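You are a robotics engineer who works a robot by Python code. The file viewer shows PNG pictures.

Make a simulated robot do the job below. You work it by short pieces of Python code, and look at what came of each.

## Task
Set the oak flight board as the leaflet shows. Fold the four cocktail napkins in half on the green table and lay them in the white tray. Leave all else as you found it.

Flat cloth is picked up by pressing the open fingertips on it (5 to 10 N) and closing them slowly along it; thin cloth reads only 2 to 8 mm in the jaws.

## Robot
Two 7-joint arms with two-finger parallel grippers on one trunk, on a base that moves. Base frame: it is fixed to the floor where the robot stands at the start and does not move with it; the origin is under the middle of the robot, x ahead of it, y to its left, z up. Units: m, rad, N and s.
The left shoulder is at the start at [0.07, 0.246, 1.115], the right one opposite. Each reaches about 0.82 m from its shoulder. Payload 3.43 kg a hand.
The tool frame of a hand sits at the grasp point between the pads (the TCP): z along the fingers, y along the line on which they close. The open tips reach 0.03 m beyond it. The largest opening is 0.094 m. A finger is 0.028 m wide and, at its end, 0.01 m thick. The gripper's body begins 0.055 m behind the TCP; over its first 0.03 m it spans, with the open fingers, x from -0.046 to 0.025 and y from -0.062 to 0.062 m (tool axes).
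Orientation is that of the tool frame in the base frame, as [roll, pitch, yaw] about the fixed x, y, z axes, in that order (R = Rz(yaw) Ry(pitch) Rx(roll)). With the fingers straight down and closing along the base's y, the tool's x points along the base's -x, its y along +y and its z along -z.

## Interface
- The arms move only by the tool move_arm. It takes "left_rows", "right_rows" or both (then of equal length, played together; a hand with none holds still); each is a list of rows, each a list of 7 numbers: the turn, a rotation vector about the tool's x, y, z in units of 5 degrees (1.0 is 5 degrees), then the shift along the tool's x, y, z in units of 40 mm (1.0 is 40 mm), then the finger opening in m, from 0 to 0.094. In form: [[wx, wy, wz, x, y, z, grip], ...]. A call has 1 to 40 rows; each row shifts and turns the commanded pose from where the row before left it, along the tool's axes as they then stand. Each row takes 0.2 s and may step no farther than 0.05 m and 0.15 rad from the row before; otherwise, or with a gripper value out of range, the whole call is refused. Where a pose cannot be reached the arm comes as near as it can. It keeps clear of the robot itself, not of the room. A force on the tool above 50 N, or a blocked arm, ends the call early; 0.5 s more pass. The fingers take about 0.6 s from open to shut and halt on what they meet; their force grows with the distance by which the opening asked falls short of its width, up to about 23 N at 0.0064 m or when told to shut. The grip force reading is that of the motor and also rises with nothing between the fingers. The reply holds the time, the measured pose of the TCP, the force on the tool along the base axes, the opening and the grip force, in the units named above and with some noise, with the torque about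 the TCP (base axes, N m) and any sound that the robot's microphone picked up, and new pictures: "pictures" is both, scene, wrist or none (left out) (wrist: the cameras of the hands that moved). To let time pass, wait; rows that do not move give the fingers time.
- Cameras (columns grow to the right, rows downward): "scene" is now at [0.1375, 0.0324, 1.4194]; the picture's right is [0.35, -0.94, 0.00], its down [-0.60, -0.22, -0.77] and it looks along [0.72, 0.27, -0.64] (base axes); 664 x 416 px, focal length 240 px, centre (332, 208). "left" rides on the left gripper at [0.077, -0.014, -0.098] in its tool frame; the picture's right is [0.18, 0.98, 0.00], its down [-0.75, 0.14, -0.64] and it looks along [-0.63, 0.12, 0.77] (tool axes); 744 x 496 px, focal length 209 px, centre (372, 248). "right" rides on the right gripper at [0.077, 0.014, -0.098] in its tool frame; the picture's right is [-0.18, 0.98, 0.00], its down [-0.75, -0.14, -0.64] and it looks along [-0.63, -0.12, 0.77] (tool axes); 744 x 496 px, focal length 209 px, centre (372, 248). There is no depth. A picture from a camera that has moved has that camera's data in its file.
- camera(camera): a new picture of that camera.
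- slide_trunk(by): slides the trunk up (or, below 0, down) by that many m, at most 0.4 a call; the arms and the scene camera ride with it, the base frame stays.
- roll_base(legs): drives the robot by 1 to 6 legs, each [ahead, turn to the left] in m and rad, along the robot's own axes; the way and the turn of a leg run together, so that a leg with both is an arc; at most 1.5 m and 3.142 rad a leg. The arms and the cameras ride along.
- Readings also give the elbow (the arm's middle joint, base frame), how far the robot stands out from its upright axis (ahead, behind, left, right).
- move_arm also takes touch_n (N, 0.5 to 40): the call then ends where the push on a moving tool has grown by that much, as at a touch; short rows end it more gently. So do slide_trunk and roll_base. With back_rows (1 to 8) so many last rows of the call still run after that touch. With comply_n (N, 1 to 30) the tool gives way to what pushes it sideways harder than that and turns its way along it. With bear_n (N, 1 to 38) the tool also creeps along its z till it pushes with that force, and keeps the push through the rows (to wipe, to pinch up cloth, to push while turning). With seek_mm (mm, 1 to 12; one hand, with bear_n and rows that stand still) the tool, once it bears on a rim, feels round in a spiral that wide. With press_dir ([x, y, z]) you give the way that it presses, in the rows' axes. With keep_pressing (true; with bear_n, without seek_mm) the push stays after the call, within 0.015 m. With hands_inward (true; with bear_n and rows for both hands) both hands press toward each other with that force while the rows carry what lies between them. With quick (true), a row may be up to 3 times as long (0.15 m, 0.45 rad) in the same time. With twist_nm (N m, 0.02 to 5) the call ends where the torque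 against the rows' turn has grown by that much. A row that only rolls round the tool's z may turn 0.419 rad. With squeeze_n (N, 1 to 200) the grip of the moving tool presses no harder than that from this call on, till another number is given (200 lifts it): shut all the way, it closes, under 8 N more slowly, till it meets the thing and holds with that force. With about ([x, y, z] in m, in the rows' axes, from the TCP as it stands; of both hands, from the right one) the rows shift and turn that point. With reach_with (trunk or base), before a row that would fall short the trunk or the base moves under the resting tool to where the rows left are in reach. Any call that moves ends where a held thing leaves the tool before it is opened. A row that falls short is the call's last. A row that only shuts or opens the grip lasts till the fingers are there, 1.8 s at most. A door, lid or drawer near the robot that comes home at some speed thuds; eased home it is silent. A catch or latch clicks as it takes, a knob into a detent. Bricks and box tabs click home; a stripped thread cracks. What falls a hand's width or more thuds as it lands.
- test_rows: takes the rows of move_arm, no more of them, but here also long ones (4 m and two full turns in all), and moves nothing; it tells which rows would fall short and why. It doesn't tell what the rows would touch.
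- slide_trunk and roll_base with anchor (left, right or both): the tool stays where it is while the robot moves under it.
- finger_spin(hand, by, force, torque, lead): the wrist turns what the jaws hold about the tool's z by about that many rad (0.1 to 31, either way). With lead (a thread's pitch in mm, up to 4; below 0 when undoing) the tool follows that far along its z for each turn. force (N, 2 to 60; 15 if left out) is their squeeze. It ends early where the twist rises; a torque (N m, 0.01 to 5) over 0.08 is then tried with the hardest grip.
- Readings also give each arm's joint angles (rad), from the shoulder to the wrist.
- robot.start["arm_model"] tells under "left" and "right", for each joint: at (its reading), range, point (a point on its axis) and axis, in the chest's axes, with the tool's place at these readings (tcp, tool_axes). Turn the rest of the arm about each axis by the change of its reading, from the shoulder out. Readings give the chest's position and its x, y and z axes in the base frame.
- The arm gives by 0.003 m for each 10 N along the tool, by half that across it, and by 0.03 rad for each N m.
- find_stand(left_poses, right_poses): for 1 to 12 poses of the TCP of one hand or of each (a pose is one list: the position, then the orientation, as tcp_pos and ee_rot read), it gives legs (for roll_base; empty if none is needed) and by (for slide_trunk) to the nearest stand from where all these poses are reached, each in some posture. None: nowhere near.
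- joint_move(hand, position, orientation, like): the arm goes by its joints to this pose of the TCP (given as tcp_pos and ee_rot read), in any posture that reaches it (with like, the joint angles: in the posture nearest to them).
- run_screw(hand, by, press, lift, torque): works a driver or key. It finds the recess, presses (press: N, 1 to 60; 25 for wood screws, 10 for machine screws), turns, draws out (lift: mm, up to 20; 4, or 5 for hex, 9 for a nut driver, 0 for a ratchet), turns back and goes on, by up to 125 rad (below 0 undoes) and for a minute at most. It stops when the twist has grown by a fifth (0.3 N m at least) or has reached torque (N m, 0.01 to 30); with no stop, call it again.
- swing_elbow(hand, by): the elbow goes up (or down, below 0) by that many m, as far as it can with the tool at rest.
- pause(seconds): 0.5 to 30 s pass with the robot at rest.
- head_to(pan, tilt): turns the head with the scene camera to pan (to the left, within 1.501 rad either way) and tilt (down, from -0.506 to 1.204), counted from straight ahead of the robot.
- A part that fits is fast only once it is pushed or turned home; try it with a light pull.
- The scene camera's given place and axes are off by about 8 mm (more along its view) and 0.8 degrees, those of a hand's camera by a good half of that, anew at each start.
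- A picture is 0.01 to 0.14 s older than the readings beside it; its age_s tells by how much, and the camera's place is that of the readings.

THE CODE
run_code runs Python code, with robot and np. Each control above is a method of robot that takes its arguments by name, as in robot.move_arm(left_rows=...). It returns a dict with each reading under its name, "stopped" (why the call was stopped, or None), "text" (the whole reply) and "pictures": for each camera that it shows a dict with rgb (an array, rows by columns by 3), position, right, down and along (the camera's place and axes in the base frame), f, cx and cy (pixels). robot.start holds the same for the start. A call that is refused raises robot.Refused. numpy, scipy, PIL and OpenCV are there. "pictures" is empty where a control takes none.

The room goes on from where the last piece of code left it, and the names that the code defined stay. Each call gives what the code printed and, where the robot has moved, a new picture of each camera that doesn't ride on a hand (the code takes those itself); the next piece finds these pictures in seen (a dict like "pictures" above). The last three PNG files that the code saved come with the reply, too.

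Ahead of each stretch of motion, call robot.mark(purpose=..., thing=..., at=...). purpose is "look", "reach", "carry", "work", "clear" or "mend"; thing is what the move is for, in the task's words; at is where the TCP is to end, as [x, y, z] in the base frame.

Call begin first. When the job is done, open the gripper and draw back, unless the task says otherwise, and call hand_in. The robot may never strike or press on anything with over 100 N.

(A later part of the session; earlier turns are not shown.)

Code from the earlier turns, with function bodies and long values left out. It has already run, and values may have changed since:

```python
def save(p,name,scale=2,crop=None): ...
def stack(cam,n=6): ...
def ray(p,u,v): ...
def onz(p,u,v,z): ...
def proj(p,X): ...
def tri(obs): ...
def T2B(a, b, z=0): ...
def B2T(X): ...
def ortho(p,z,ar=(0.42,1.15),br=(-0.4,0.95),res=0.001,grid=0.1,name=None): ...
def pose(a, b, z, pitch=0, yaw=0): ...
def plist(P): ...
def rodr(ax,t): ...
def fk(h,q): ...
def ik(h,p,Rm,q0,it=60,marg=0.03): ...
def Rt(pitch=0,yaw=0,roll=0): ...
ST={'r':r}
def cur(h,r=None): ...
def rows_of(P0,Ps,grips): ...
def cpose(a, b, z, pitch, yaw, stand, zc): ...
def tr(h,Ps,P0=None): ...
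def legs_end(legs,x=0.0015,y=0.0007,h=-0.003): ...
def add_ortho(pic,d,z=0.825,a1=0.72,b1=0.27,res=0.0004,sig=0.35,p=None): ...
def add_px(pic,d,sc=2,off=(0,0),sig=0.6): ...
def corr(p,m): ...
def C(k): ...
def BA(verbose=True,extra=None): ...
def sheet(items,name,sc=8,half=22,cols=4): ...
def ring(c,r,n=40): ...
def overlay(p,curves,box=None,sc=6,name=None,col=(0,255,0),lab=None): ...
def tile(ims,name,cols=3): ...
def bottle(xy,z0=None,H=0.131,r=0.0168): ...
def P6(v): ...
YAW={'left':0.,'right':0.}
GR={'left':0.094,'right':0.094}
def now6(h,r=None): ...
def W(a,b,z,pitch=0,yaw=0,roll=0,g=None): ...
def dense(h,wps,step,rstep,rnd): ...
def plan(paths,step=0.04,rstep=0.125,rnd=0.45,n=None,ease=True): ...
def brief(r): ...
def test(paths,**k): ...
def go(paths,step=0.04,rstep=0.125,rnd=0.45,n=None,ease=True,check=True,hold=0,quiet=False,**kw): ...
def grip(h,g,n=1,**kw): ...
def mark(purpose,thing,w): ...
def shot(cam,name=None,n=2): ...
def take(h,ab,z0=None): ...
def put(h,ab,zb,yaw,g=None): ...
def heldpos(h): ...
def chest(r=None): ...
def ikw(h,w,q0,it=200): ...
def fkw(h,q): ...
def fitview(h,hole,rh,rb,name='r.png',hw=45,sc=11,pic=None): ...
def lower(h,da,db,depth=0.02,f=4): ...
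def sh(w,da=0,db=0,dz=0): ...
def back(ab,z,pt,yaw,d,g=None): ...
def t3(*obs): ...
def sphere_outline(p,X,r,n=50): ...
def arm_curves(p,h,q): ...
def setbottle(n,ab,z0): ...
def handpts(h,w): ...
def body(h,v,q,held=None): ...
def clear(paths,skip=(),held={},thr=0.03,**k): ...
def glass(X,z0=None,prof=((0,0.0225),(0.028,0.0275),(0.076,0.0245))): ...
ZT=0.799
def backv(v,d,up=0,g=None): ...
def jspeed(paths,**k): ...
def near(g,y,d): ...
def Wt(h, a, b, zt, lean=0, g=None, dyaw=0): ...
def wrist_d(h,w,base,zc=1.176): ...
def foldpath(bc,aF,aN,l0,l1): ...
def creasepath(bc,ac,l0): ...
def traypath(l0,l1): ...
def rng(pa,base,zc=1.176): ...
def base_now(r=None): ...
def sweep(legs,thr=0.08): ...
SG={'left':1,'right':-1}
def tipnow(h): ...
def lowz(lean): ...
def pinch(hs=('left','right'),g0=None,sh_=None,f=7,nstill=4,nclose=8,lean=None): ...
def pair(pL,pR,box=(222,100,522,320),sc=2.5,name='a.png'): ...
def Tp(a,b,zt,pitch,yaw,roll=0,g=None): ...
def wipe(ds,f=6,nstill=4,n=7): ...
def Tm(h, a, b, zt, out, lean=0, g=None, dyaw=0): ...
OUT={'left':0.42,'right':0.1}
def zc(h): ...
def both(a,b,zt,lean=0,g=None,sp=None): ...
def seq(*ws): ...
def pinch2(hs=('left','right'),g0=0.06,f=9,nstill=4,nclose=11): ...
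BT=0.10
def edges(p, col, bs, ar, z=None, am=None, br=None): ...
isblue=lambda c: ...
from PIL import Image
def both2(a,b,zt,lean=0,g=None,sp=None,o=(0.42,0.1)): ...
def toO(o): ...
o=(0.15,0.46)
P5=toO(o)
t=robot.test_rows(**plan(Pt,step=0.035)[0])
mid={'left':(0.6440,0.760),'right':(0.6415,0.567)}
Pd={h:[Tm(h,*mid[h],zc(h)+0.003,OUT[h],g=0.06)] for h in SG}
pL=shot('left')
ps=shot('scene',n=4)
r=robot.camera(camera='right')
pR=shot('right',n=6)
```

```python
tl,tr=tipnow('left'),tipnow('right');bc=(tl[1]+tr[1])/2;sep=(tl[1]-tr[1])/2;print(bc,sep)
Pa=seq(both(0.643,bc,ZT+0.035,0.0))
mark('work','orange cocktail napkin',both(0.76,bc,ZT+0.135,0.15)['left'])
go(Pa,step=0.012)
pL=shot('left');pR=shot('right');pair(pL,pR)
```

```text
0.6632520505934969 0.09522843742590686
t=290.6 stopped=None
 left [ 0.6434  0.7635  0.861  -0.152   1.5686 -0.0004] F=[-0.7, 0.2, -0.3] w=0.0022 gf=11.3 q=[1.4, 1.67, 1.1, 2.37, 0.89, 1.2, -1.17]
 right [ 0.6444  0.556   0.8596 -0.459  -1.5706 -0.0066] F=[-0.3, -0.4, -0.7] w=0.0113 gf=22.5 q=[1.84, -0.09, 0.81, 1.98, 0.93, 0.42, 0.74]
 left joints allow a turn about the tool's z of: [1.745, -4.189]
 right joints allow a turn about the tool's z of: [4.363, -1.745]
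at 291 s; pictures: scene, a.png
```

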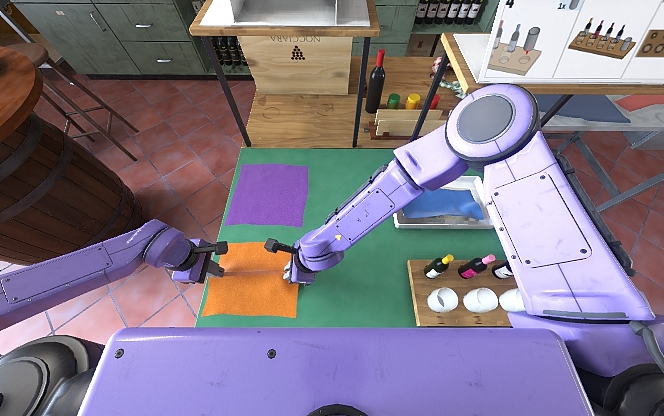

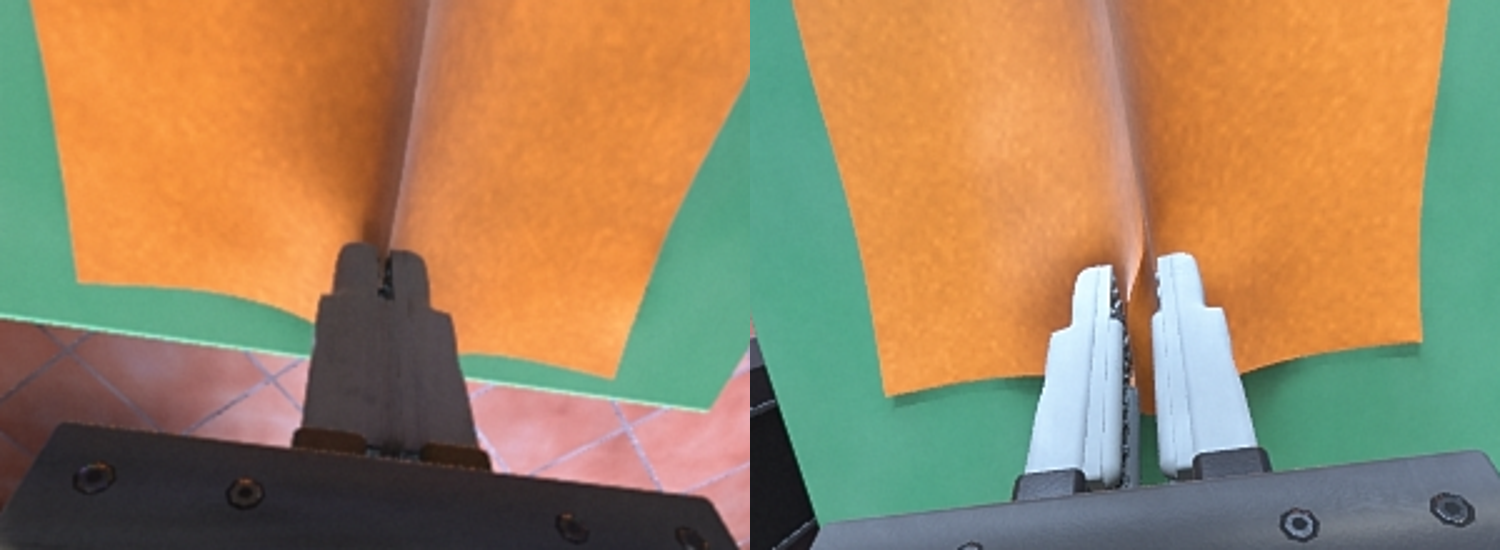

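```python
o1=(0.2,0.46);o2=(0.27,0.45)
bl=0.56;a0=0.775
Pb=seq(both(0.655,bc-0.005,ZT+0.095,0.05),both2(0.71,0.62,ZT+0.138,0.12,o=o1),both2(a0,bl,ZT+0.135,0.15,o=o1))
Pc=seq(both2(a0-0.015,bl,ZT+0.105,0.18,o=o1),both2(a0-0.06,bl,ZT+0.057,0.25,o=o1),both2(a0-0.105,bl,ZT+0.019,0.33,o=o1))
Pe=seq(both2(0.71,bl-0.005,ZT+0.075,0.36,o=o1),both2(0.76,bl-0.04,ZT+0.16,0.42,o=o1),both2(0.85,0.30,ZT+0.178,0.55,o=o2),both2(0.885,BT+0.01,ZT+0.172,0.65,o=o2),both2(0.942,BT,ZT+0.141,0.65,o=o2))
Pf=seq(both2(0.931,BT-0.002,ZT+0.115,0.6,o=o2),both2(0.892,BT-0.003,ZT+0.073,0.48,o=o2),both2(0.838,BT-0.003,ZT+0.035,0.35,o=o2))
cat=lambda *Ps:{h:sum([P[h] for P in Ps],[]) for h in SG}
clear(cat(Pb,Pc),step=0.022,skip=('table',));jspeed(cat(Pb,Pc),step=0.022)
clear(cat(Pb,Pc,Pe,Pf),step=0.034,skip=('table',));jspeed(cat(Pb,Pc,Pe,Pf),step=0.034)
```

```text
left 19 rows {}
right 19 rows {}
between arms 0.063
every row is in reach
left max joint step [0.06 0.09 0.04 0.05 0.15 0.06 0.09] end [ 1.23  1.39  1.07  2.48  0.22  1.02 -0.44] j4max 2.48 j6min 1.02
right max joint step [0.12 0.09 0.07 0.04 0.39 0.14 0.36] end [1.66 0.32 0.73 2.26 0.08 0.91 0.7 ] j4max 2.26 j6min 0.17
left 37 rows {'trayF': (0.021, 36, 'hand')}
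right 37 rows {'trayF': (0.019, 36, 'hand')}
between arms 0.063
left hand would fall short: row 33, 34 (row 33: the arm would meet the robot's body; short by 0.021 m and 0.035 rad; no clear posture reaches the last pose from here; it does with the tool turned by [-0.244, -0.07, -0.087] rad about the base axes; with reach_with the robot looks for a place from which the rows are in reach)
left max joint step [0.13 0.13 0.12 0.18 0.19 0.09 0.13] end [ 1.07 -0.37  1.57  0.91  0.45  1.27 -0.58] j4max 2.48 j6min 1.04
right max joint step [0.19 0.13 0.12 0.13 0.46 0.24 0.41] end [ 2.17  0.83 -0.21  1.52  0.73 -0.74  0.41] j4max 2.39 j6min -0.74
at 291 s; pictures: scene
```

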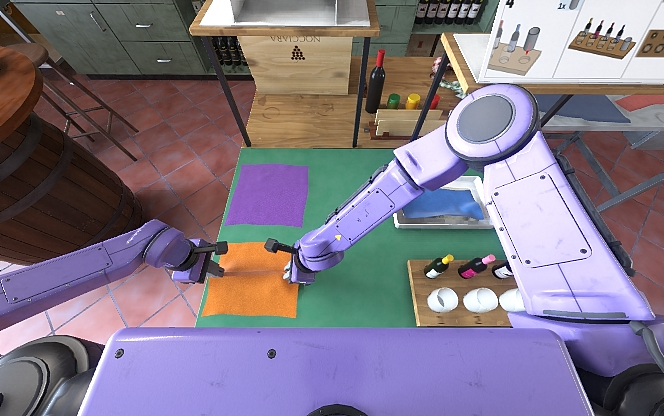

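```python
B0=np.array(base_now());print(B0)
def bothR(phi,a,b,zt,lean=0,g=None,sp=None,o=None):
    # pose as it would be relative to the robot after a base turn by phi (for tests)
    o=o or (OUT['left'],OUT['right']);R_={}
    c,s=np.cos(-phi),np.sin(-phi)
    for h,oo in zip(('left','right'),o):
        x,y=a-B0[0],b+SG[h]*(sp or sep)-B0[1]
        R_[h]=Tm(h,B0[0]+c*x-s*y,B0[1]+s*x+c*y,zt,oo,lean,g,dyaw=-phi)
    return R_
for phi in(-0.15,-0.22,-0.3):
    P=seq(both(0.655,bc-0.005,ZT+0.095,0.05),both(0.74,0.56,ZT+0.15,0.3),bothR(phi,0.85,0.30,ZT+0.178,0.55),bothR(phi,0.885,BT+0.01,ZT+0.172,0.65),bothR(phi,0.942,BT,ZT+0.141,0.65),bothR(phi,0.892,BT,ZT+0.073,0.48),bothR(phi,0.838,BT,ZT+0.035,0.35))
    print(phi,robot.test_rows(**plan(P,step=0.03)[0])['text']);jspeed(P,step=0.03)
```

```text
[0.3565 0.4483 0.0063]
-0.15 every row is in reach
left max joint step [0.05 0.12 0.06 0.14 0.06 0.08 0.12] end [ 1.24 -0.25  1.4   1.02  0.59  1.37 -0.4 ] j4max 2.48 j6min 1.2
right max joint step [0.13 0.07 0.08 0.14 0.06 0.09 0.05] end [ 2.    0.67  0.01  1.4   0.69 -0.77  0.53] j4max 2.3 j6min -0.77
-0.22 every row is in reach
left max joint step [0.04 0.12 0.05 0.13 0.06 0.08 0.12] end [ 1.26 -0.14  1.4   1.13  0.57  1.4  -0.34] j4max 2.48 j6min 1.2
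right max joint step [0.12 0.07 0.07 0.14 0.06 0.09 0.05] end [ 1.94  0.56  0.05  1.33  0.73 -0.81  0.56] j4max 2.29 j6min -0.81
-0.3 every row is in reach
left max joint step [0.04 0.12 0.05 0.12 0.07 0.07 0.14] end [ 1.27 -0.02  1.4   1.24  0.54  1.43 -0.28] j4max 2.48 j6min 1.2
right max joint step [0.11 0.07 0.07 0.16 0.06 0.11 0.06] end [ 1.88  0.43  0.09  1.23  0.77 -0.86  0.61] j4max 2.28 j6min -0.86
at 291 s; pictures: scene
```

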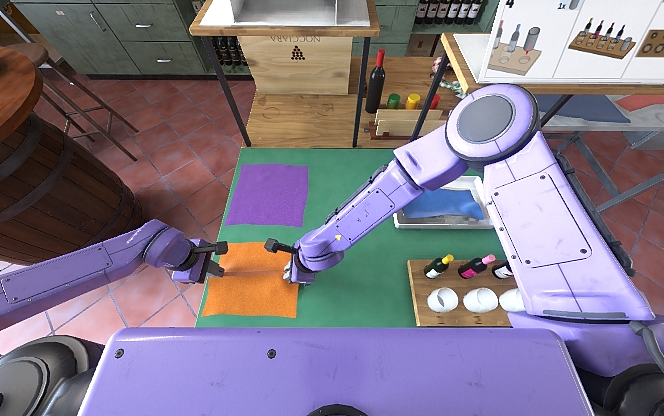

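```python
bl=0.56;a0=0.778
Pb=seq(both(0.66,bc-0.005,ZT+0.095,0.13),both(0.715,0.62,ZT+0.138,0.26),both(a0,bl,ZT+0.133,0.3))
Pc=seq(both(a0-0.015,bl,ZT+0.105,0.3),both(a0-0.06,bl,ZT+0.057,0.3),both(a0-0.108,bl,ZT+0.02,0.3))
clear(cat(Pb,Pc),step=0.022,skip=('table',));jspeed(cat(Pb,Pc),step=0.022)
t=robot.test_rows(**plan(cat(Pb,Pc),step=0.022)[0]);assert not any('fall short' in k for k in t)
mark('work','orange cocktail napkin',Pc['left'][-1])
go(Pb,step=0.022)
pL=shot('left');pR=shot('right');pair(pL,pR)
```

```text
left 19 rows {}
right 19 rows {}
between arms 0.063
left hand would fall short: row 5 (row 5: joint 4 at its end (1 is at the shoulder); short by 0.021 m and 0.035 rad; another posture of the arm reaches the last pose; with reach_with the robot looks for a place from which the rows are in reach)
left max joint step [0.06 0.1  0.04 0.05 0.09 0.03 0.09] end [ 1.35  1.33  0.97  2.48  0.24  1.11 -0.42] j4max 2.48 j6min 1.11
right max joint step [0.08 0.04 0.05 0.05 0.12 0.08 0.03] end [1.71 0.29 0.71 2.25 0.12 0.85 0.76] j4max 2.25 j6min 0.34
Traceback (most recent call last):
  File "code110", line 5, in <module>
    t=robot.test_rows(**plan(cat(Pb,Pc),step=0.022)[0]);assert not any('fall short' in k for k in t)
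                                                               ^^^^^^^^^^^^^^^^^^^^^^^^^^^^^^^^^^^^^
AssertionError
at 291 s; pictures: scene
```

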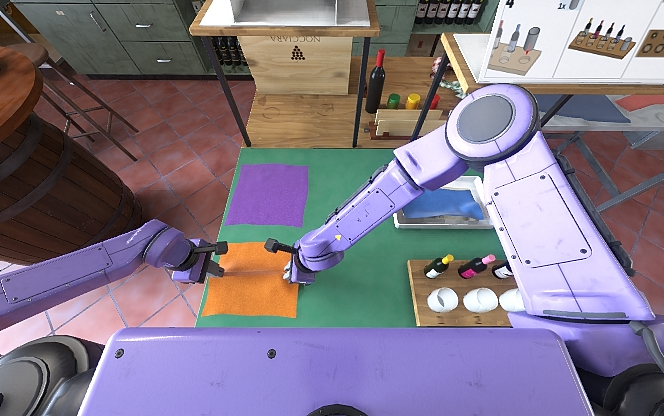

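```python
bl=0.408;a0=0.875
Pb=seq(both(0.672,bc-0.003,ZT+0.09,0.04),both(0.73,0.61,ZT+0.145,0.17),both(0.80,0.47,ZT+0.15,0.28),both(a0,bl,ZT+0.133,0.3))
Pc=seq(both(a0-0.015,bl,ZT+0.105,0.3),both(a0-0.06,bl,ZT+0.057,0.32),both(a0-0.108,bl,ZT+0.02,0.33))
clear(cat(Pb,Pc),step=0.024,skip=('table',));jspeed(cat(Pb,Pc),step=0.024)
t=robot.test_rows(**plan(cat(Pb,Pc),step=0.024)[0]);assert not any('fall short' in k for k in t)
mark('work','orange cocktail napkin',Pc['left'][-1])
go(Pb,step=0.024)
pL=shot('left');pR=shot('right');pair(pL,pR)
```

```text
left 25 rows {}
right 25 rows {'yel': (0.013, 24, 'hand'), 'yelneck': (0.018, 24, 'hand')}
between arms 0.063
every row is in reach
left max joint step [0.04 0.09 0.05 0.09 0.08 0.06 0.08] end [ 1.31  0.64  1.22  2.08  0.39  1.3  -0.28] j4max 2.43 j6min 1.2
right max joint step [0.16 0.35 0.22 0.07 0.27 0.35 0.28] end [ 1.76  0.94  0.64  2.16  0.58  0.44 -0.03] j4max 2.22 j6min -0.41
t=295.0 stopped=None
 left [ 0.866   0.5066  0.9582 -0.138   1.5196 -0.2966] F=[-0.4, 0.6, -0.8] w=0.0022 gf=10.8 q=[1.53, 0.6, 1.39, 1.84, 0.85, 1.37, -0.67]
 right [ 0.8657  0.2984  0.9581 -0.44   -1.4276  0.3356] F=[-1.5, -1.0, -0.1] w=0.0114 gf=22.4 q=[2.39, 0.12, 0.09, 1.96, 1.23, -0.4, 0.51]
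 left joints allow a turn about the tool's z of: [2.618, -4.712]
 right joints allow a turn about the tool's z of: [2.443, -5.585]
at 297 s; pictures: scene, a.png
```

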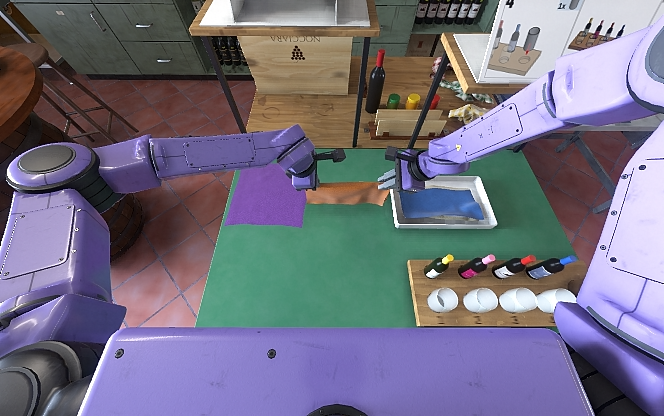

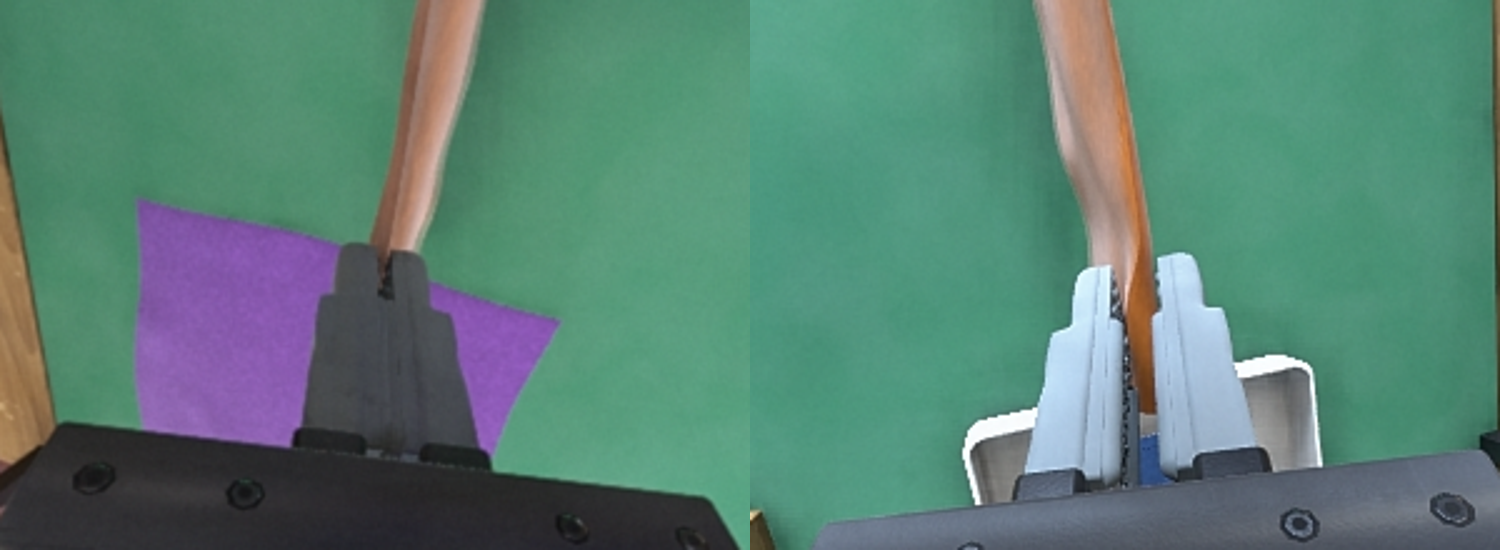

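```python
Pc=seq(both(a0-0.013,bl+0.003,ZT+0.105,0.25),both(a0-0.057,bl+0.005,ZT+0.057,0.18),both(a0-0.103,bl+0.006,ZT+0.02,0.12))
clear(Pc,step=0.018,skip=('table',),thr=0.06);jspeed(Pc,step=0.018)
ps=shot('scene',n=6)
Image.fromarray(np.asarray(ps['rgb']).astype('uint8')[150:240,295:505]).resize((1470,630),Image.BICUBIC).save('c.png')
ortho(ps,ZT+0.012,ar=(0.76,1.02),br=(-0.1,0.3),res=0.0005,grid=0.05,name='b.png')
```

```text
left 10 rows {}
right 10 rows {'trayF': (0.045, 9, 'hand'), 'trayL': (0.044, 9, 'hand'), 'board': (0.048, 9, 'hand'), 'yel': (0.041, 9, 'hand'), 'yelneck': (0.042, 9, 'hand')}
between arms 0.063
every row is in reach
left max joint step [0.03 0.01 0.01 0.02 0.02 0.01 0.02] end [ 1.33  0.64  1.28  1.95  0.75  1.28 -0.5 ] j4max 1.95 j6min 1.28
right max joint step [0.04 0.06 0.03 0.02 0.01 0.06 0.08] end [ 2.07  0.38  0.25  2.04  1.3  -0.09  0.08] j4max 2.04 j6min -0.4
at 297 s; pictures: scene, c.png, b.png
```

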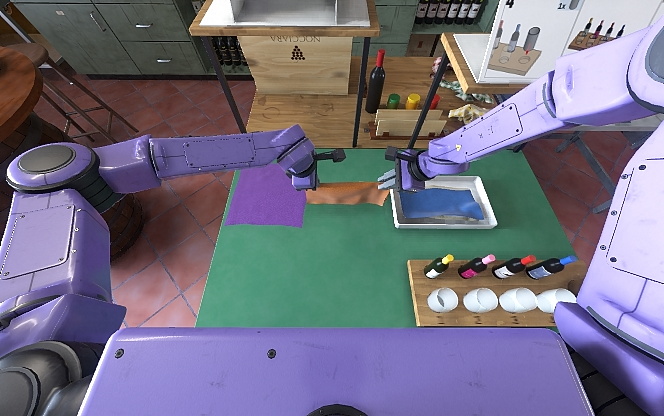

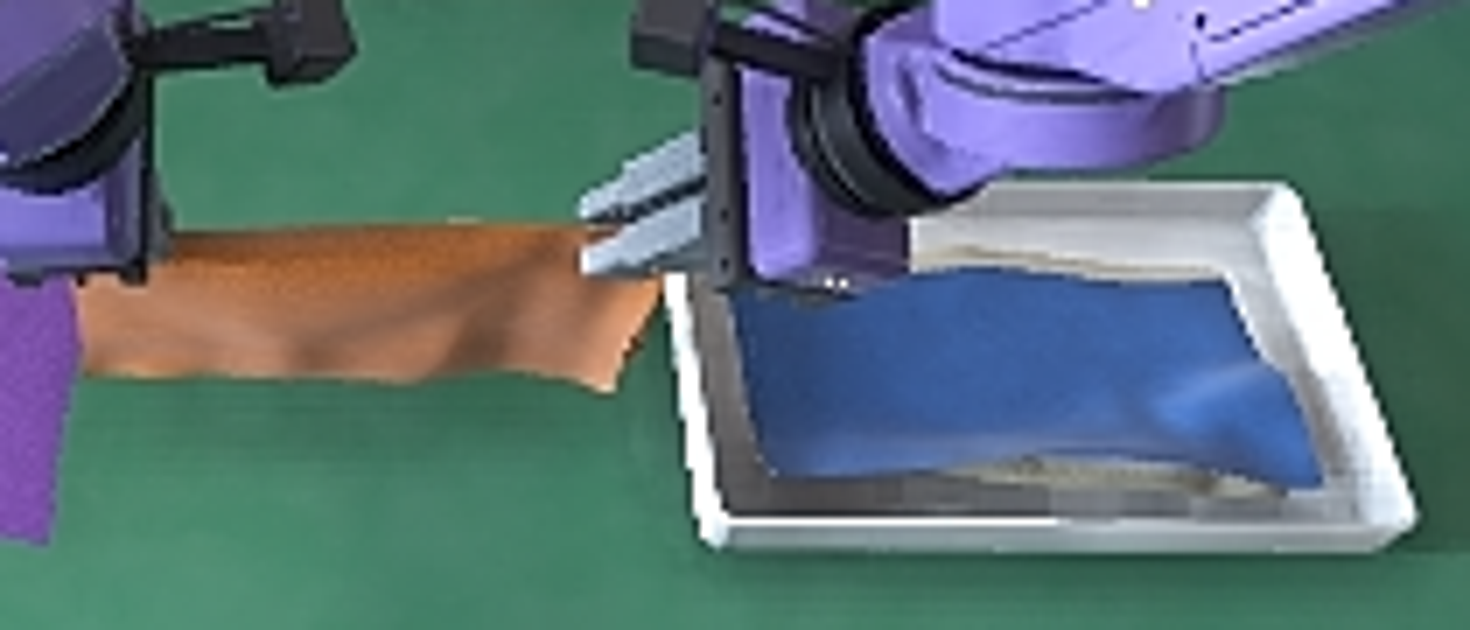

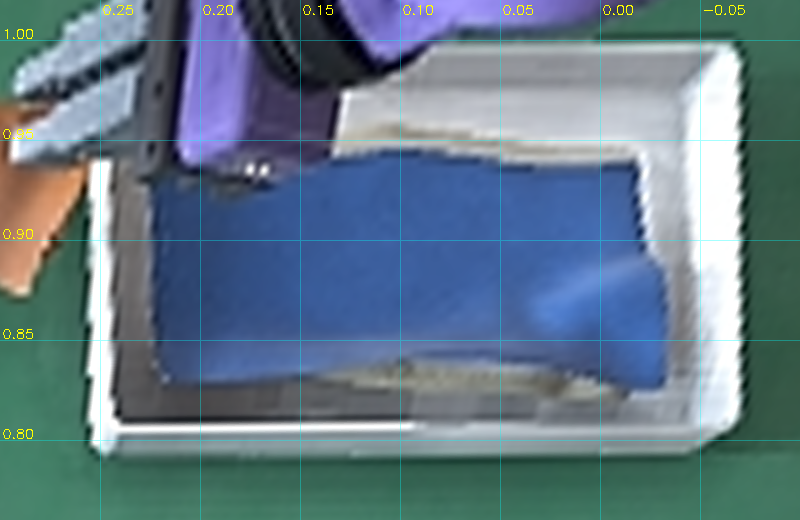

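```python
mark('work','orange cocktail napkin',Pc['left'][-1])
go(Pc,step=0.018)
pL=shot('left');pR=shot('right');pair(pL,pR)
```

```text
t=299.1 stopped=None
 left [ 0.7689  0.5134  0.8483 -0.155   1.5546 -0.1236] F=[-0.4, 0.6, 0.0] w=0.0022 gf=10.5 q=[1.31, 0.65, 1.3, 1.96, 0.74, 1.29, -0.51]
 right [ 0.7682  0.3054  0.845  -0.452  -1.5156  0.1326] F=[-0.1, -1.1, -0.2] w=0.0113 gf=22.4 q=[2.06, 0.38, 0.25, 2.04, 1.34, -0.08, 0.04]
 left joints allow a turn about the tool's z of: [2.967, -4.712]
 right joints allow a turn about the tool's z of: [2.967, -5.76]
at 299 s; pictures: scene, a.png
```

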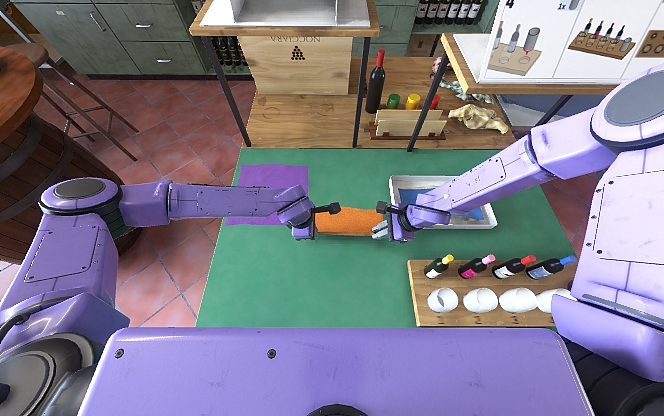

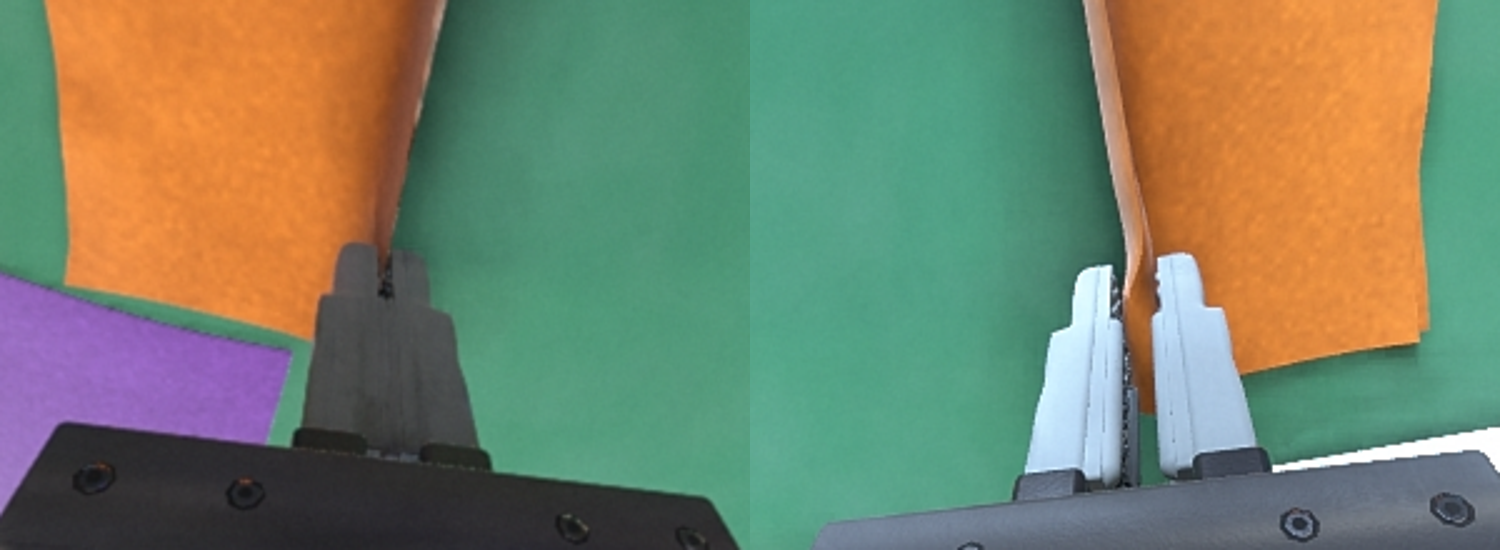

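```python
Pe=seq(both(0.815,bl+0.006,ZT+0.08,0.25),both(0.845,bl,ZT+0.175,0.45))
clear(Pe,step=0.024,skip=('table',),thr=0.05);jspeed(Pe,step=0.024)
mark('carry','orange cocktail napkin',both(0.838,BT,ZT+0.035,0.35)['left'])
go(Pe,step=0.024)
sweep([[0,-0.16]])
```

```text
left 9 rows {}
right 9 rows {'trayF': (0.048, 0, 'hand'), 'trayL': (0.047, 0, 'hand'), 'yel': (0.048, 0, 'hand'), 'yelneck': (0.046, 0, 'hand')}
between arms 0.063
every row is in reach
left max joint step [0.04 0.01 0.01 0.03 0.02 0.02 0.01] end [ 1.6   0.69  1.4   2.09  0.66  1.45 -0.51] j4max 2.09 j6min 1.29
right max joint step [0.06 0.03 0.01 0.03 0.01 0.03 0.03] end [ 2.52  0.49  0.24  2.2   1.3   0.01 -0.02] j4max 2.2 j6min -0.09
t=301.5 stopped=None
 left [ 0.8317  0.5063  1.0011 -0.133   1.5076 -0.4536] F=[-0.7, 1.5, -1.0] w=0.0022 gf=10.7 q=[1.61, 0.68, 1.4, 2.09, 0.66, 1.45, -0.5]
 right [ 0.8335  0.2989  0.9984 -0.412  -1.3566  0.4976] F=[-0.8, -2.2, -0.4] w=0.0114 gf=22.9 q=[2.53, 0.49, 0.23, 2.2, 1.28, 0.0, -0.0]
 left joints allow a turn about the tool's z of: [3.142, -4.712]
 right joints allow a turn about the tool's z of: [4.538, -6.283]
end [ 0.357  0.448 -0.154] extent [ 0.32  0.88 -0.03  0.92] {'yelneck': (0.079, 'right hand')}
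at 302 s; pictures: scene
```

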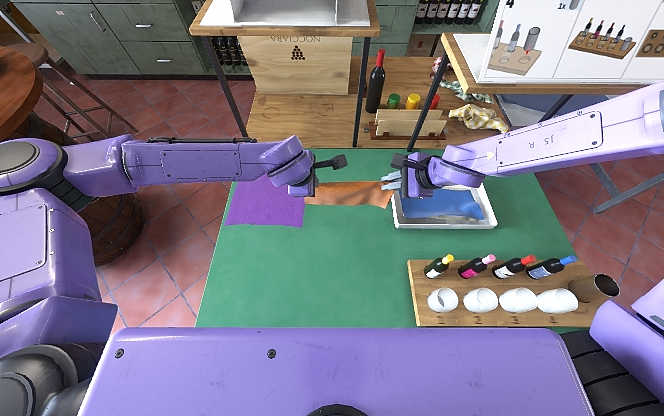

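```python
r=robot.roll_base(legs=[[0,-0.16]]);ST['r']=r;brief(r);print(r['stopped'],base_now())
print(tipnow('left'),tipnow('right'),YAW,now6('left'),now6('right'))
Pe=seq(both(0.865,0.22,ZT+0.178,0.58),both(0.895,BT+0.005,ZT+0.17,0.65),both(0.943,BT-0.002,ZT+0.141,0.65))
Pf=seq(both(0.933,BT-0.003,ZT+0.115,0.6),both(0.893,BT-0.003,ZT+0.073,0.5),both(0.838,BT-0.003,ZT+0.035,0.42))
clear(cat(Pe,Pf),step=0.022,skip=('table',),thr=0.05);jspeed(cat(Pe,Pf),step=0.022)
```

```text
t=304.7 stopped=None
 left [ 0.835   0.4301  1.0005 -0.133   1.3486 -0.4536] F=[-0.1, 1.0, -1.1] w=0.0022 gf=11.0 q=[1.61, 0.68, 1.4, 2.09, 0.66, 1.44, -0.5]
 right [ 0.8039  0.2248  0.9981 -0.412  -1.5156  0.4976] F=[-1.0, -2.3, 0.2] w=0.0114 gf=23.3 q=[2.53, 0.49, 0.24, 2.2, 1.28, 0.0, -0.0]
None (np.float64(0.35620649921096803), np.float64(0.4470498629010713), np.float64(-0.15228995860470274))
[0.8471 0.4237 0.9738] [0.8176 0.2362 0.9739] {'left': np.float64(1.5051521690510117), 'right': np.float64(-1.3585393080406134)} [ 0.835   0.4301  1.0005 -0.133   1.3486 -0.4536] [ 0.8039  0.2248  0.9981 -0.412  -1.5156  0.4976]
left 22 rows {'trayF': (0.021, 21, 'hand'), 'trayL': (0.038, 21, 'hand')}
right 22 rows {'trayF': (0.017, 21, 'hand'), 'trayR': (0.032, 21, 'hand')}
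between arms 0.056
every row is in reach
left max joint step [0.04 0.08 0.01 0.11 0.04 0.05 0.05] end [ 1.25 -0.24  1.36  1.06  0.53  1.37 -0.32] j4max 2.09 j6min 1.34
right max joint step [0.09 0.04 0.08 0.1  0.03 0.12 0.04] end [ 2.    0.54 -0.13  1.43  1.08 -0.83  0.26] j4max 2.2 j6min -0.88
at 305 s; pictures: scene
```

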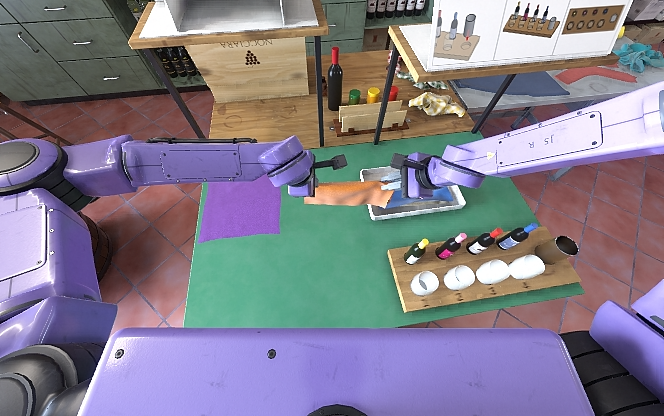

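```python
def seps(P,**k):
    rows,V=plan(P,**k);T={}
    for h in SG:
        T[h]=np.array([B2T(P6(v)[0]+P6(v)[1].apply([0,0,0.03])) for v in V[h]])
    d=np.linalg.norm(T['left']-T['right'],axis=1);return d.min().round(4),d.max().round(4)
print(seps(Pe,step=0.022),2*sep)
assert seps(Pe,step=0.022)[1]<2*sep+0.004
go(Pe,step=0.022)
pL=shot('left');pR=shot('right')
ortho(pL,ZT+0.014,ar=(0.78,1.05),br=(-0.08,0.3),res=0.0006,grid=0.05,name='a.png')
ortho(pR,ZT+0.014,ar=(0.78,1.05),br=(-0.08,0.3),res=0.0006,grid=0.05,name='b.png')
```

```text
(np.float64(0.1843), np.float64(0.1905)) 0.19045687485181373
t=308.9 stopped=None
 left [ 0.9247  0.1986  0.9633 -0.119   1.4836 -0.6526] F=[-0.5, 0.6, -1.3] w=0.0022 gf=11.1 q=[1.45, -0.25, 1.39, 0.96, 0.52, 1.36, -0.43]
 right [ 0.9273 -0.0096  0.9609 -0.363  -1.2796  0.6986] F=[-1.3, -2.3, -0.4] w=0.0114 gf=22.8 q=[2.09, 0.52, -0.04, 1.28, 1.08, -0.87, 0.35]
 left joints allow a turn about the tool's z of: [2.793, -3.84]
 right joints allow a turn about the tool's z of: [2.618, -4.189]
at 310 s; pictures: scene, a.png, b.png
```

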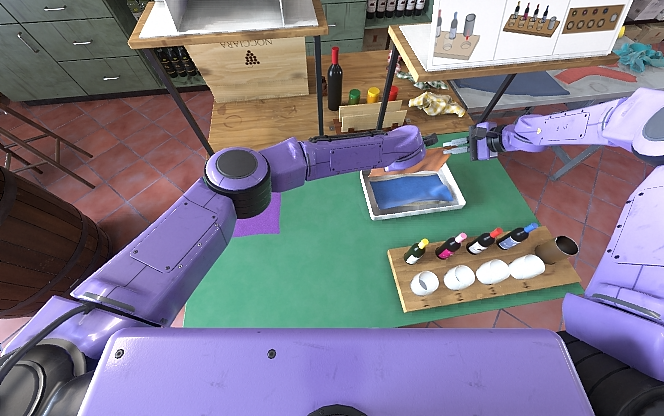

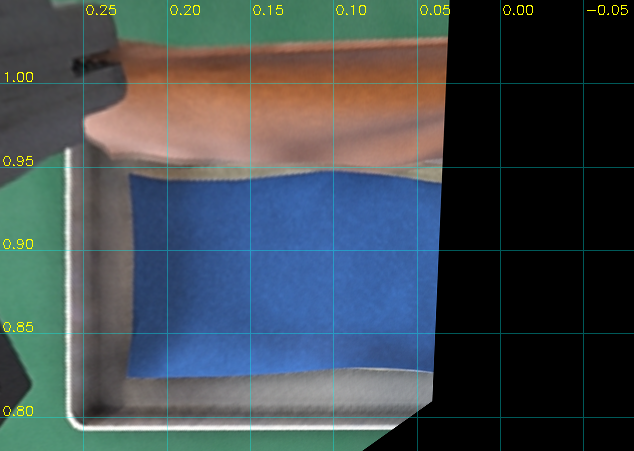

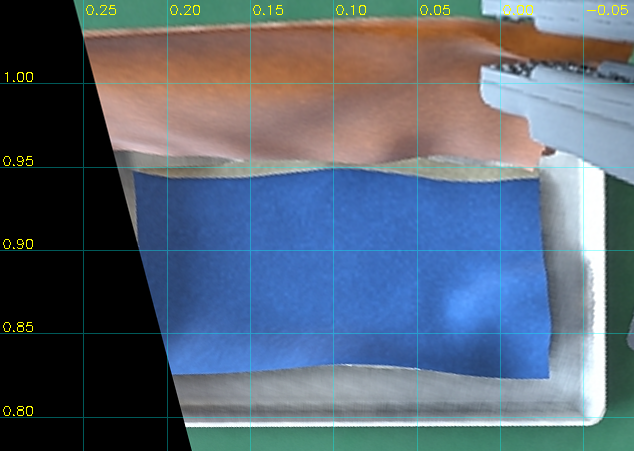

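```python
Pf=seq(both(0.935,BT-0.003,ZT+0.115,0.6),both(0.895,BT-0.003,ZT+0.071,0.5),both(0.840,BT-0.003,ZT+0.031,0.42))
print(seps(Pf,step=0.016))
go(Pf,step=0.016)
pL=shot('left');pR=shot('right');pair(pL,pR)
```

```text
(np.float64(0.1904), np.float64(0.1905))
t=312.6 stopped=None
 left [ 0.8286  0.1968  0.857  -0.136   1.5056 -0.4296] F=[-0.3, 1.0, -0.6] w=0.0022 gf=10.4 q=[1.26, -0.25, 1.33, 1.04, 0.55, 1.34, -0.31]
 right [ 0.8288 -0.0113  0.8543 -0.415  -1.3706  0.4676] F=[-1.3, -1.6, 0.0] w=0.0114 gf=22.7 q=[1.98, 0.56, -0.11, 1.42, 1.05, -0.82, 0.26]
 left joints allow a turn about the tool's z of: [2.793, -3.142]
 right joints allow a turn about the tool's z of: [2.793, -4.189]
at 313 s; pictures: scene, a.png
```

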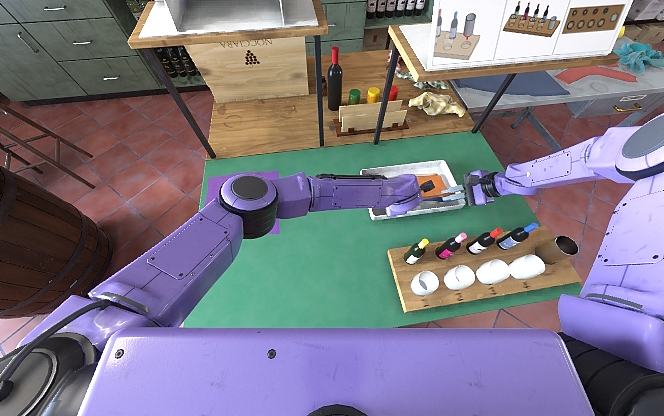

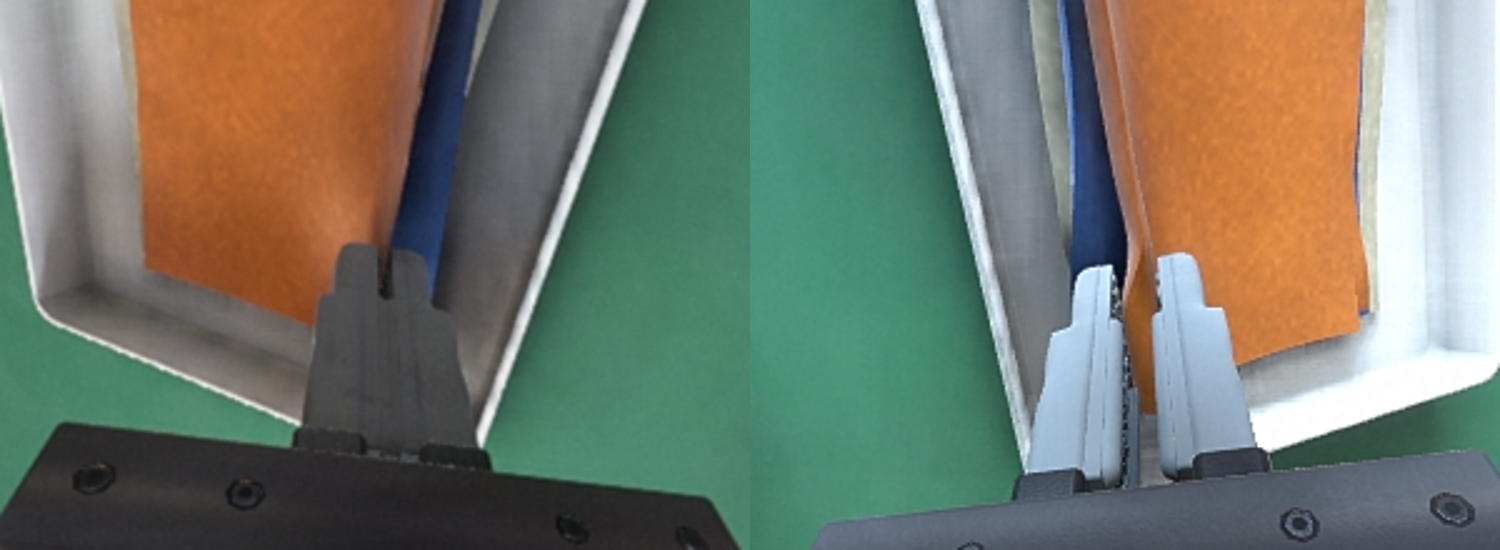

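```python
mark('clear','orange cocktail napkin',both(0.845,BT+0.02,ZT+0.12,0.35)['left'])
ST['r']=robot.move_arm(left_rows=[[0]*6+[0.03]],right_rows=[[0]*6+[0.032]]);GR['left']=0.03;GR['right']=0.032
pL=shot('left');pR=shot('right');pair(pL,pR)
print(ST['r']['chest position'])
midP={'left':(0.926,0.762),'right':(0.924,0.571)}
for hd in(0.0,0.05,0.1):
  for zz in(1.218,1.18):
    print(hd,zz,[round(wrist_d(h,Tm(h,*midP[h],ZT+0.004,oo),(0.356,0.447,hd),zz),3) for h,oo in(('left',0.42),('right',0.42),('right',0.5))],
      round(wrist_d('left',Tm('left',0.942,0.193,ZT+0.145,0.42,0.65),(0.356,0.447,hd),zz),3),round(wrist_d('left',Tm('left',0.84,0.193,ZT+0.035,0.42,0.4),(0.356,0.447,hd),zz),3))
print('blue ref',wrist_d('left',Tm('left',0.93,0.488,ZT+0.004,0.42),(0.356,0.447,0.006),1.218),wrist_d('right',Tm('right',0.9265,0.294,ZT+0.004,0.1),(0.356,0.447,0.006),1.218))
```

```text
[0.2209, 0.5281, 1.2163]
0.0 1.218 [np.float64(0.567), np.float64(0.61), np.float64(0.606)] 0.58 0.566
0.0 1.18 [np.float64(0.553), np.float64(0.598), np.float64(0.593)] 0.574 0.554
0.05 1.218 [np.float64(0.577), np.float64(0.599), np.float64(0.594)] 0.591 0.576
0.05 1.18 [np.float64(0.564), np.float64(0.586), np.float64(0.581)] 0.585 0.564
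0.1 1.218 [np.float64(0.587), np.float64(0.587), np.float64(0.583)] 0.602 0.585
0.1 1.18 [np.float64(0.574), np.float64(0.574), np.float64(0.569)] 0.596 0.574
blue ref 0.5610197991242393 0.5408023257862207
at 313 s; pictures: scene, a.png
```

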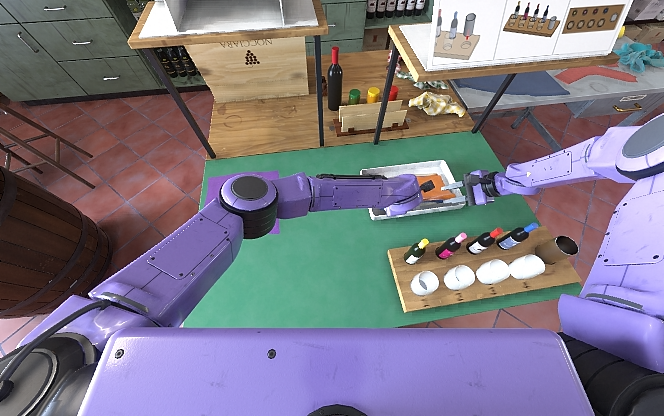

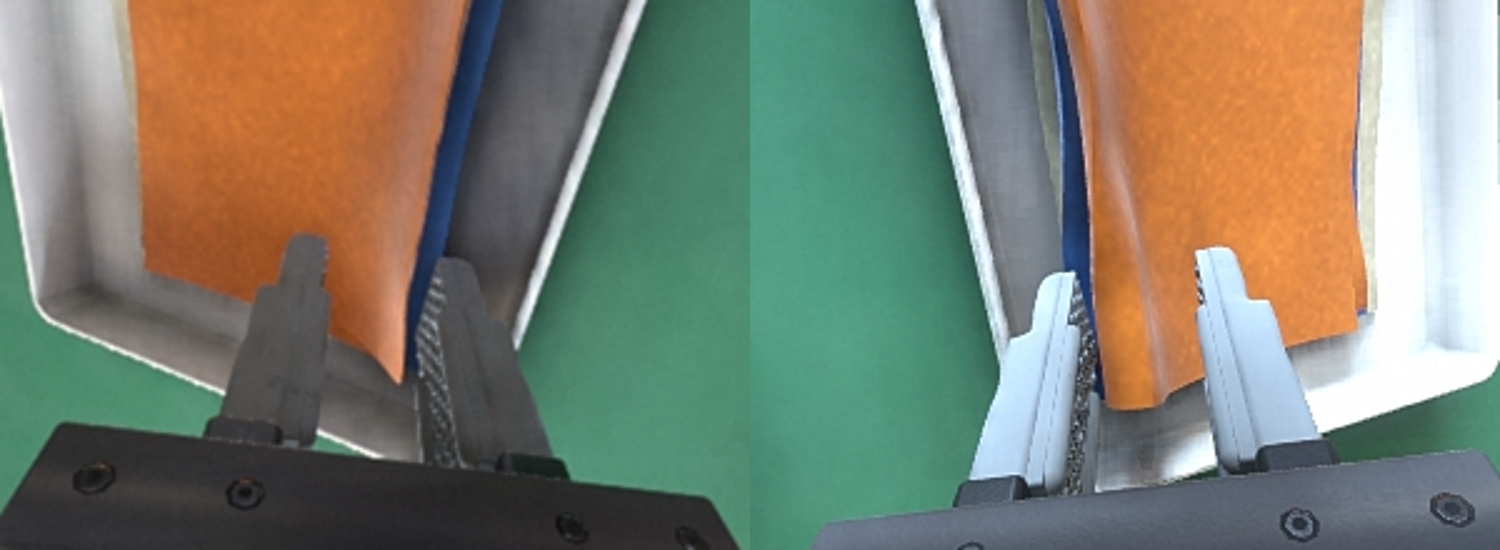

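```python
def rayT(p,u,v):
    d=np.array(p['right'])*(u-p['cx'])/p['f']+np.array(p['down'])*(v-p['cy'])/p['f']+np.array(p['along']);o_=np.array(p['position'])
    return B2T(o_),B2T(o_+d)-B2T(o_)
def onb(p,u,v,b):
    o_,d=rayT(p,u,v);return o_+d*(b-o_[1])/d[1]
f_=lambda x,y,right=False:((x-(750 if right else 0))/2.5+222,y/2.5+100)
print('far-left corner',onz(pL,*f_(145,268),ZT+0.016))
for b_ in(0.219,0.223,0.227): print(b_,onb(pL,*f_(402,383),b_)-[0,0,ZT])
print('far-right corner',onz(pR,*f_(1359,330,1),ZT+0.016))
for b_ in(-0.025,-0.029): print(b_,onb(pR,*f_(1108,408,1),b_)-[0,0,ZT],onb(pR,*f_(1155,405,1),b_)-[0,0,ZT])
pL=shot('left',n=4);pR=shot('right',n=4)
pair(pL,pR,box=(222,0,522,300),sc=2.5)
```

```text
far-left corner [0.8444 0.4678 0.815 ]
0.219 [0.8261 0.219  0.0308]
0.223 [0.8275 0.223  0.0244]
0.227 [0.8289 0.227  0.018 ]
far-right corner [0.9048 0.2276 0.815 ]
-0.025 [ 0.8227 -0.025   0.0396] [ 0.8337 -0.025   0.0479]
-0.029 [ 0.826  -0.029   0.0266] [ 0.8381 -0.029   0.0358]
at 313 s; pictures: a.png
```

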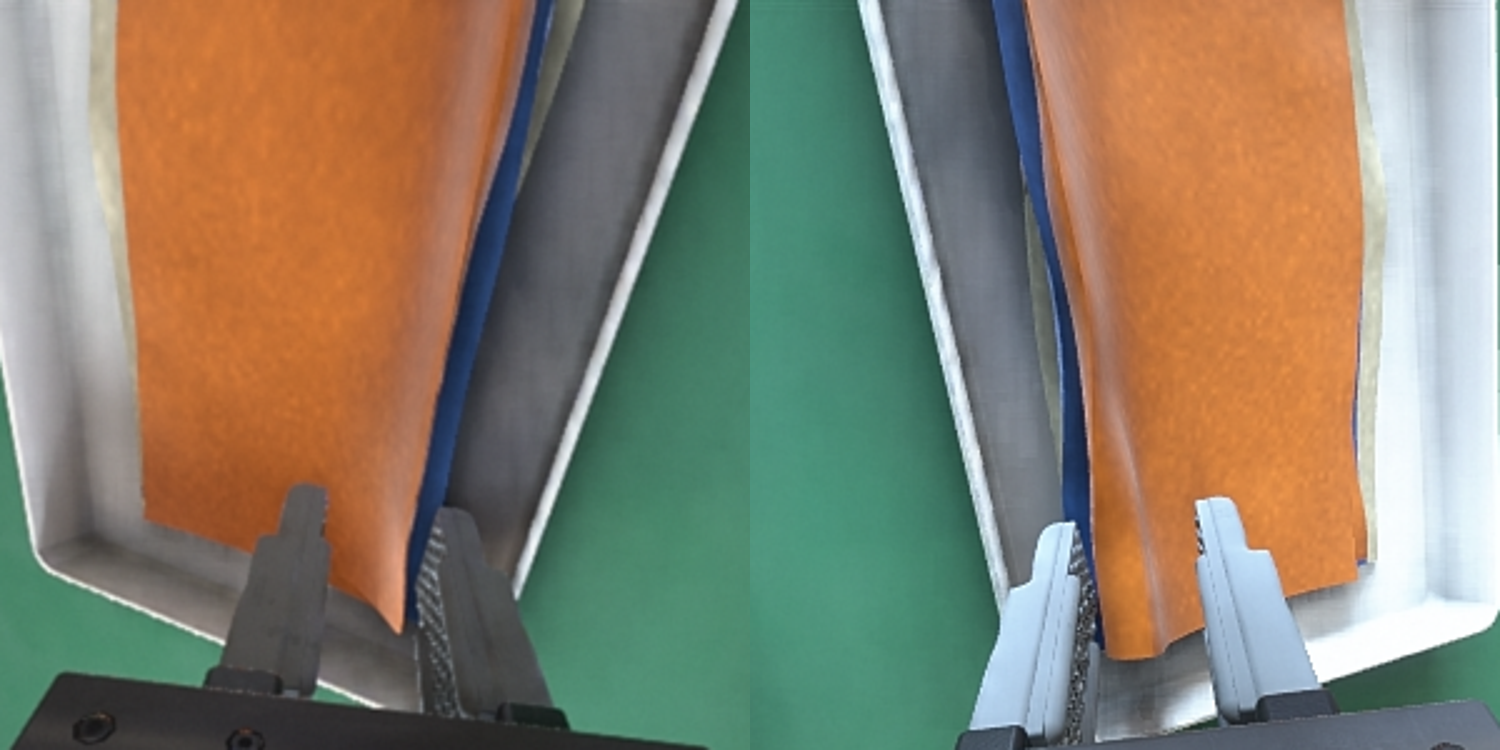

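```python
Pg=seq(both(0.837,BT-0.003,ZT+0.068,0.42,g=0.032,sp=sep+0.008),both(0.85,BT+0.04,ZT+0.125,0.38,g=0.045,sp=sep+0.008),both(0.885,0.38,ZT+0.12,0.2,g=0.06,sp=sep+0.004))
clear(Pg,step=0.035,skip=('table','tray'),thr=0.05);jspeed(Pg,step=0.035)
mark('clear','orange cocktail napkin',Pg['left'][-1])
go(Pg,step=0.035)
sweep([[0,0.27]])
ps=shot('scene',n=6)
Image.fromarray(np.asarray(ps['rgb']).astype('uint8')[145:235,340:490]).resize((1200,720),Image.BICUBIC).save('c.png')
```

```text
left 12 rows {}
right 12 rows {'shelf': (0.038, 11, 'wrist'), 'beamL': (0.044, 11, 'wrist')}
between arms 0.071
every row is in reach
left max joint step [0.06 0.11 0.03 0.11 0.04 0.06 0.07] end [ 1.47  0.75  1.45  1.86  0.88  1.43 -0.68] j4max 1.86 j6min 1.34
right max joint step [0.09 0.07 0.04 0.06 0.02 0.04 0.08] end [ 2.24 -0.11  0.08  1.64  1.09 -0.71  0.92] j4max 1.71 j6min -0.86
t=316.3 stopped=None
 left [ 0.8797  0.4839  0.9482 -0.148   1.5356 -0.2006] F=[-0.2, 0.8, -0.4] w=0.0592 gf=0.1 q=[1.45, 0.75, 1.47, 1.85, 0.87, 1.44, -0.7]
 right [ 0.8802  0.2677  0.9448 -0.45   -1.4736  0.2216] F=[-0.7, -1.6, -0.4] w=0.06 gf=0.0 q=[2.24, -0.1, 0.08, 1.64, 1.09, -0.71, 0.92]
 left joints allow a turn about the tool's z of: [2.443, -4.538]
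 right joints allow a turn about the tool's z of: [2.094, -5.411]
end [0.356 0.448 0.118] extent [0.33 0.98 0.13 0.97] {'shelf': (0.031, 'right wrist'), 'beamL': (0.039, 'right wrist'), 'trayL': (0.077, 'right hand')}
at 316 s; pictures: scene, c.png
```

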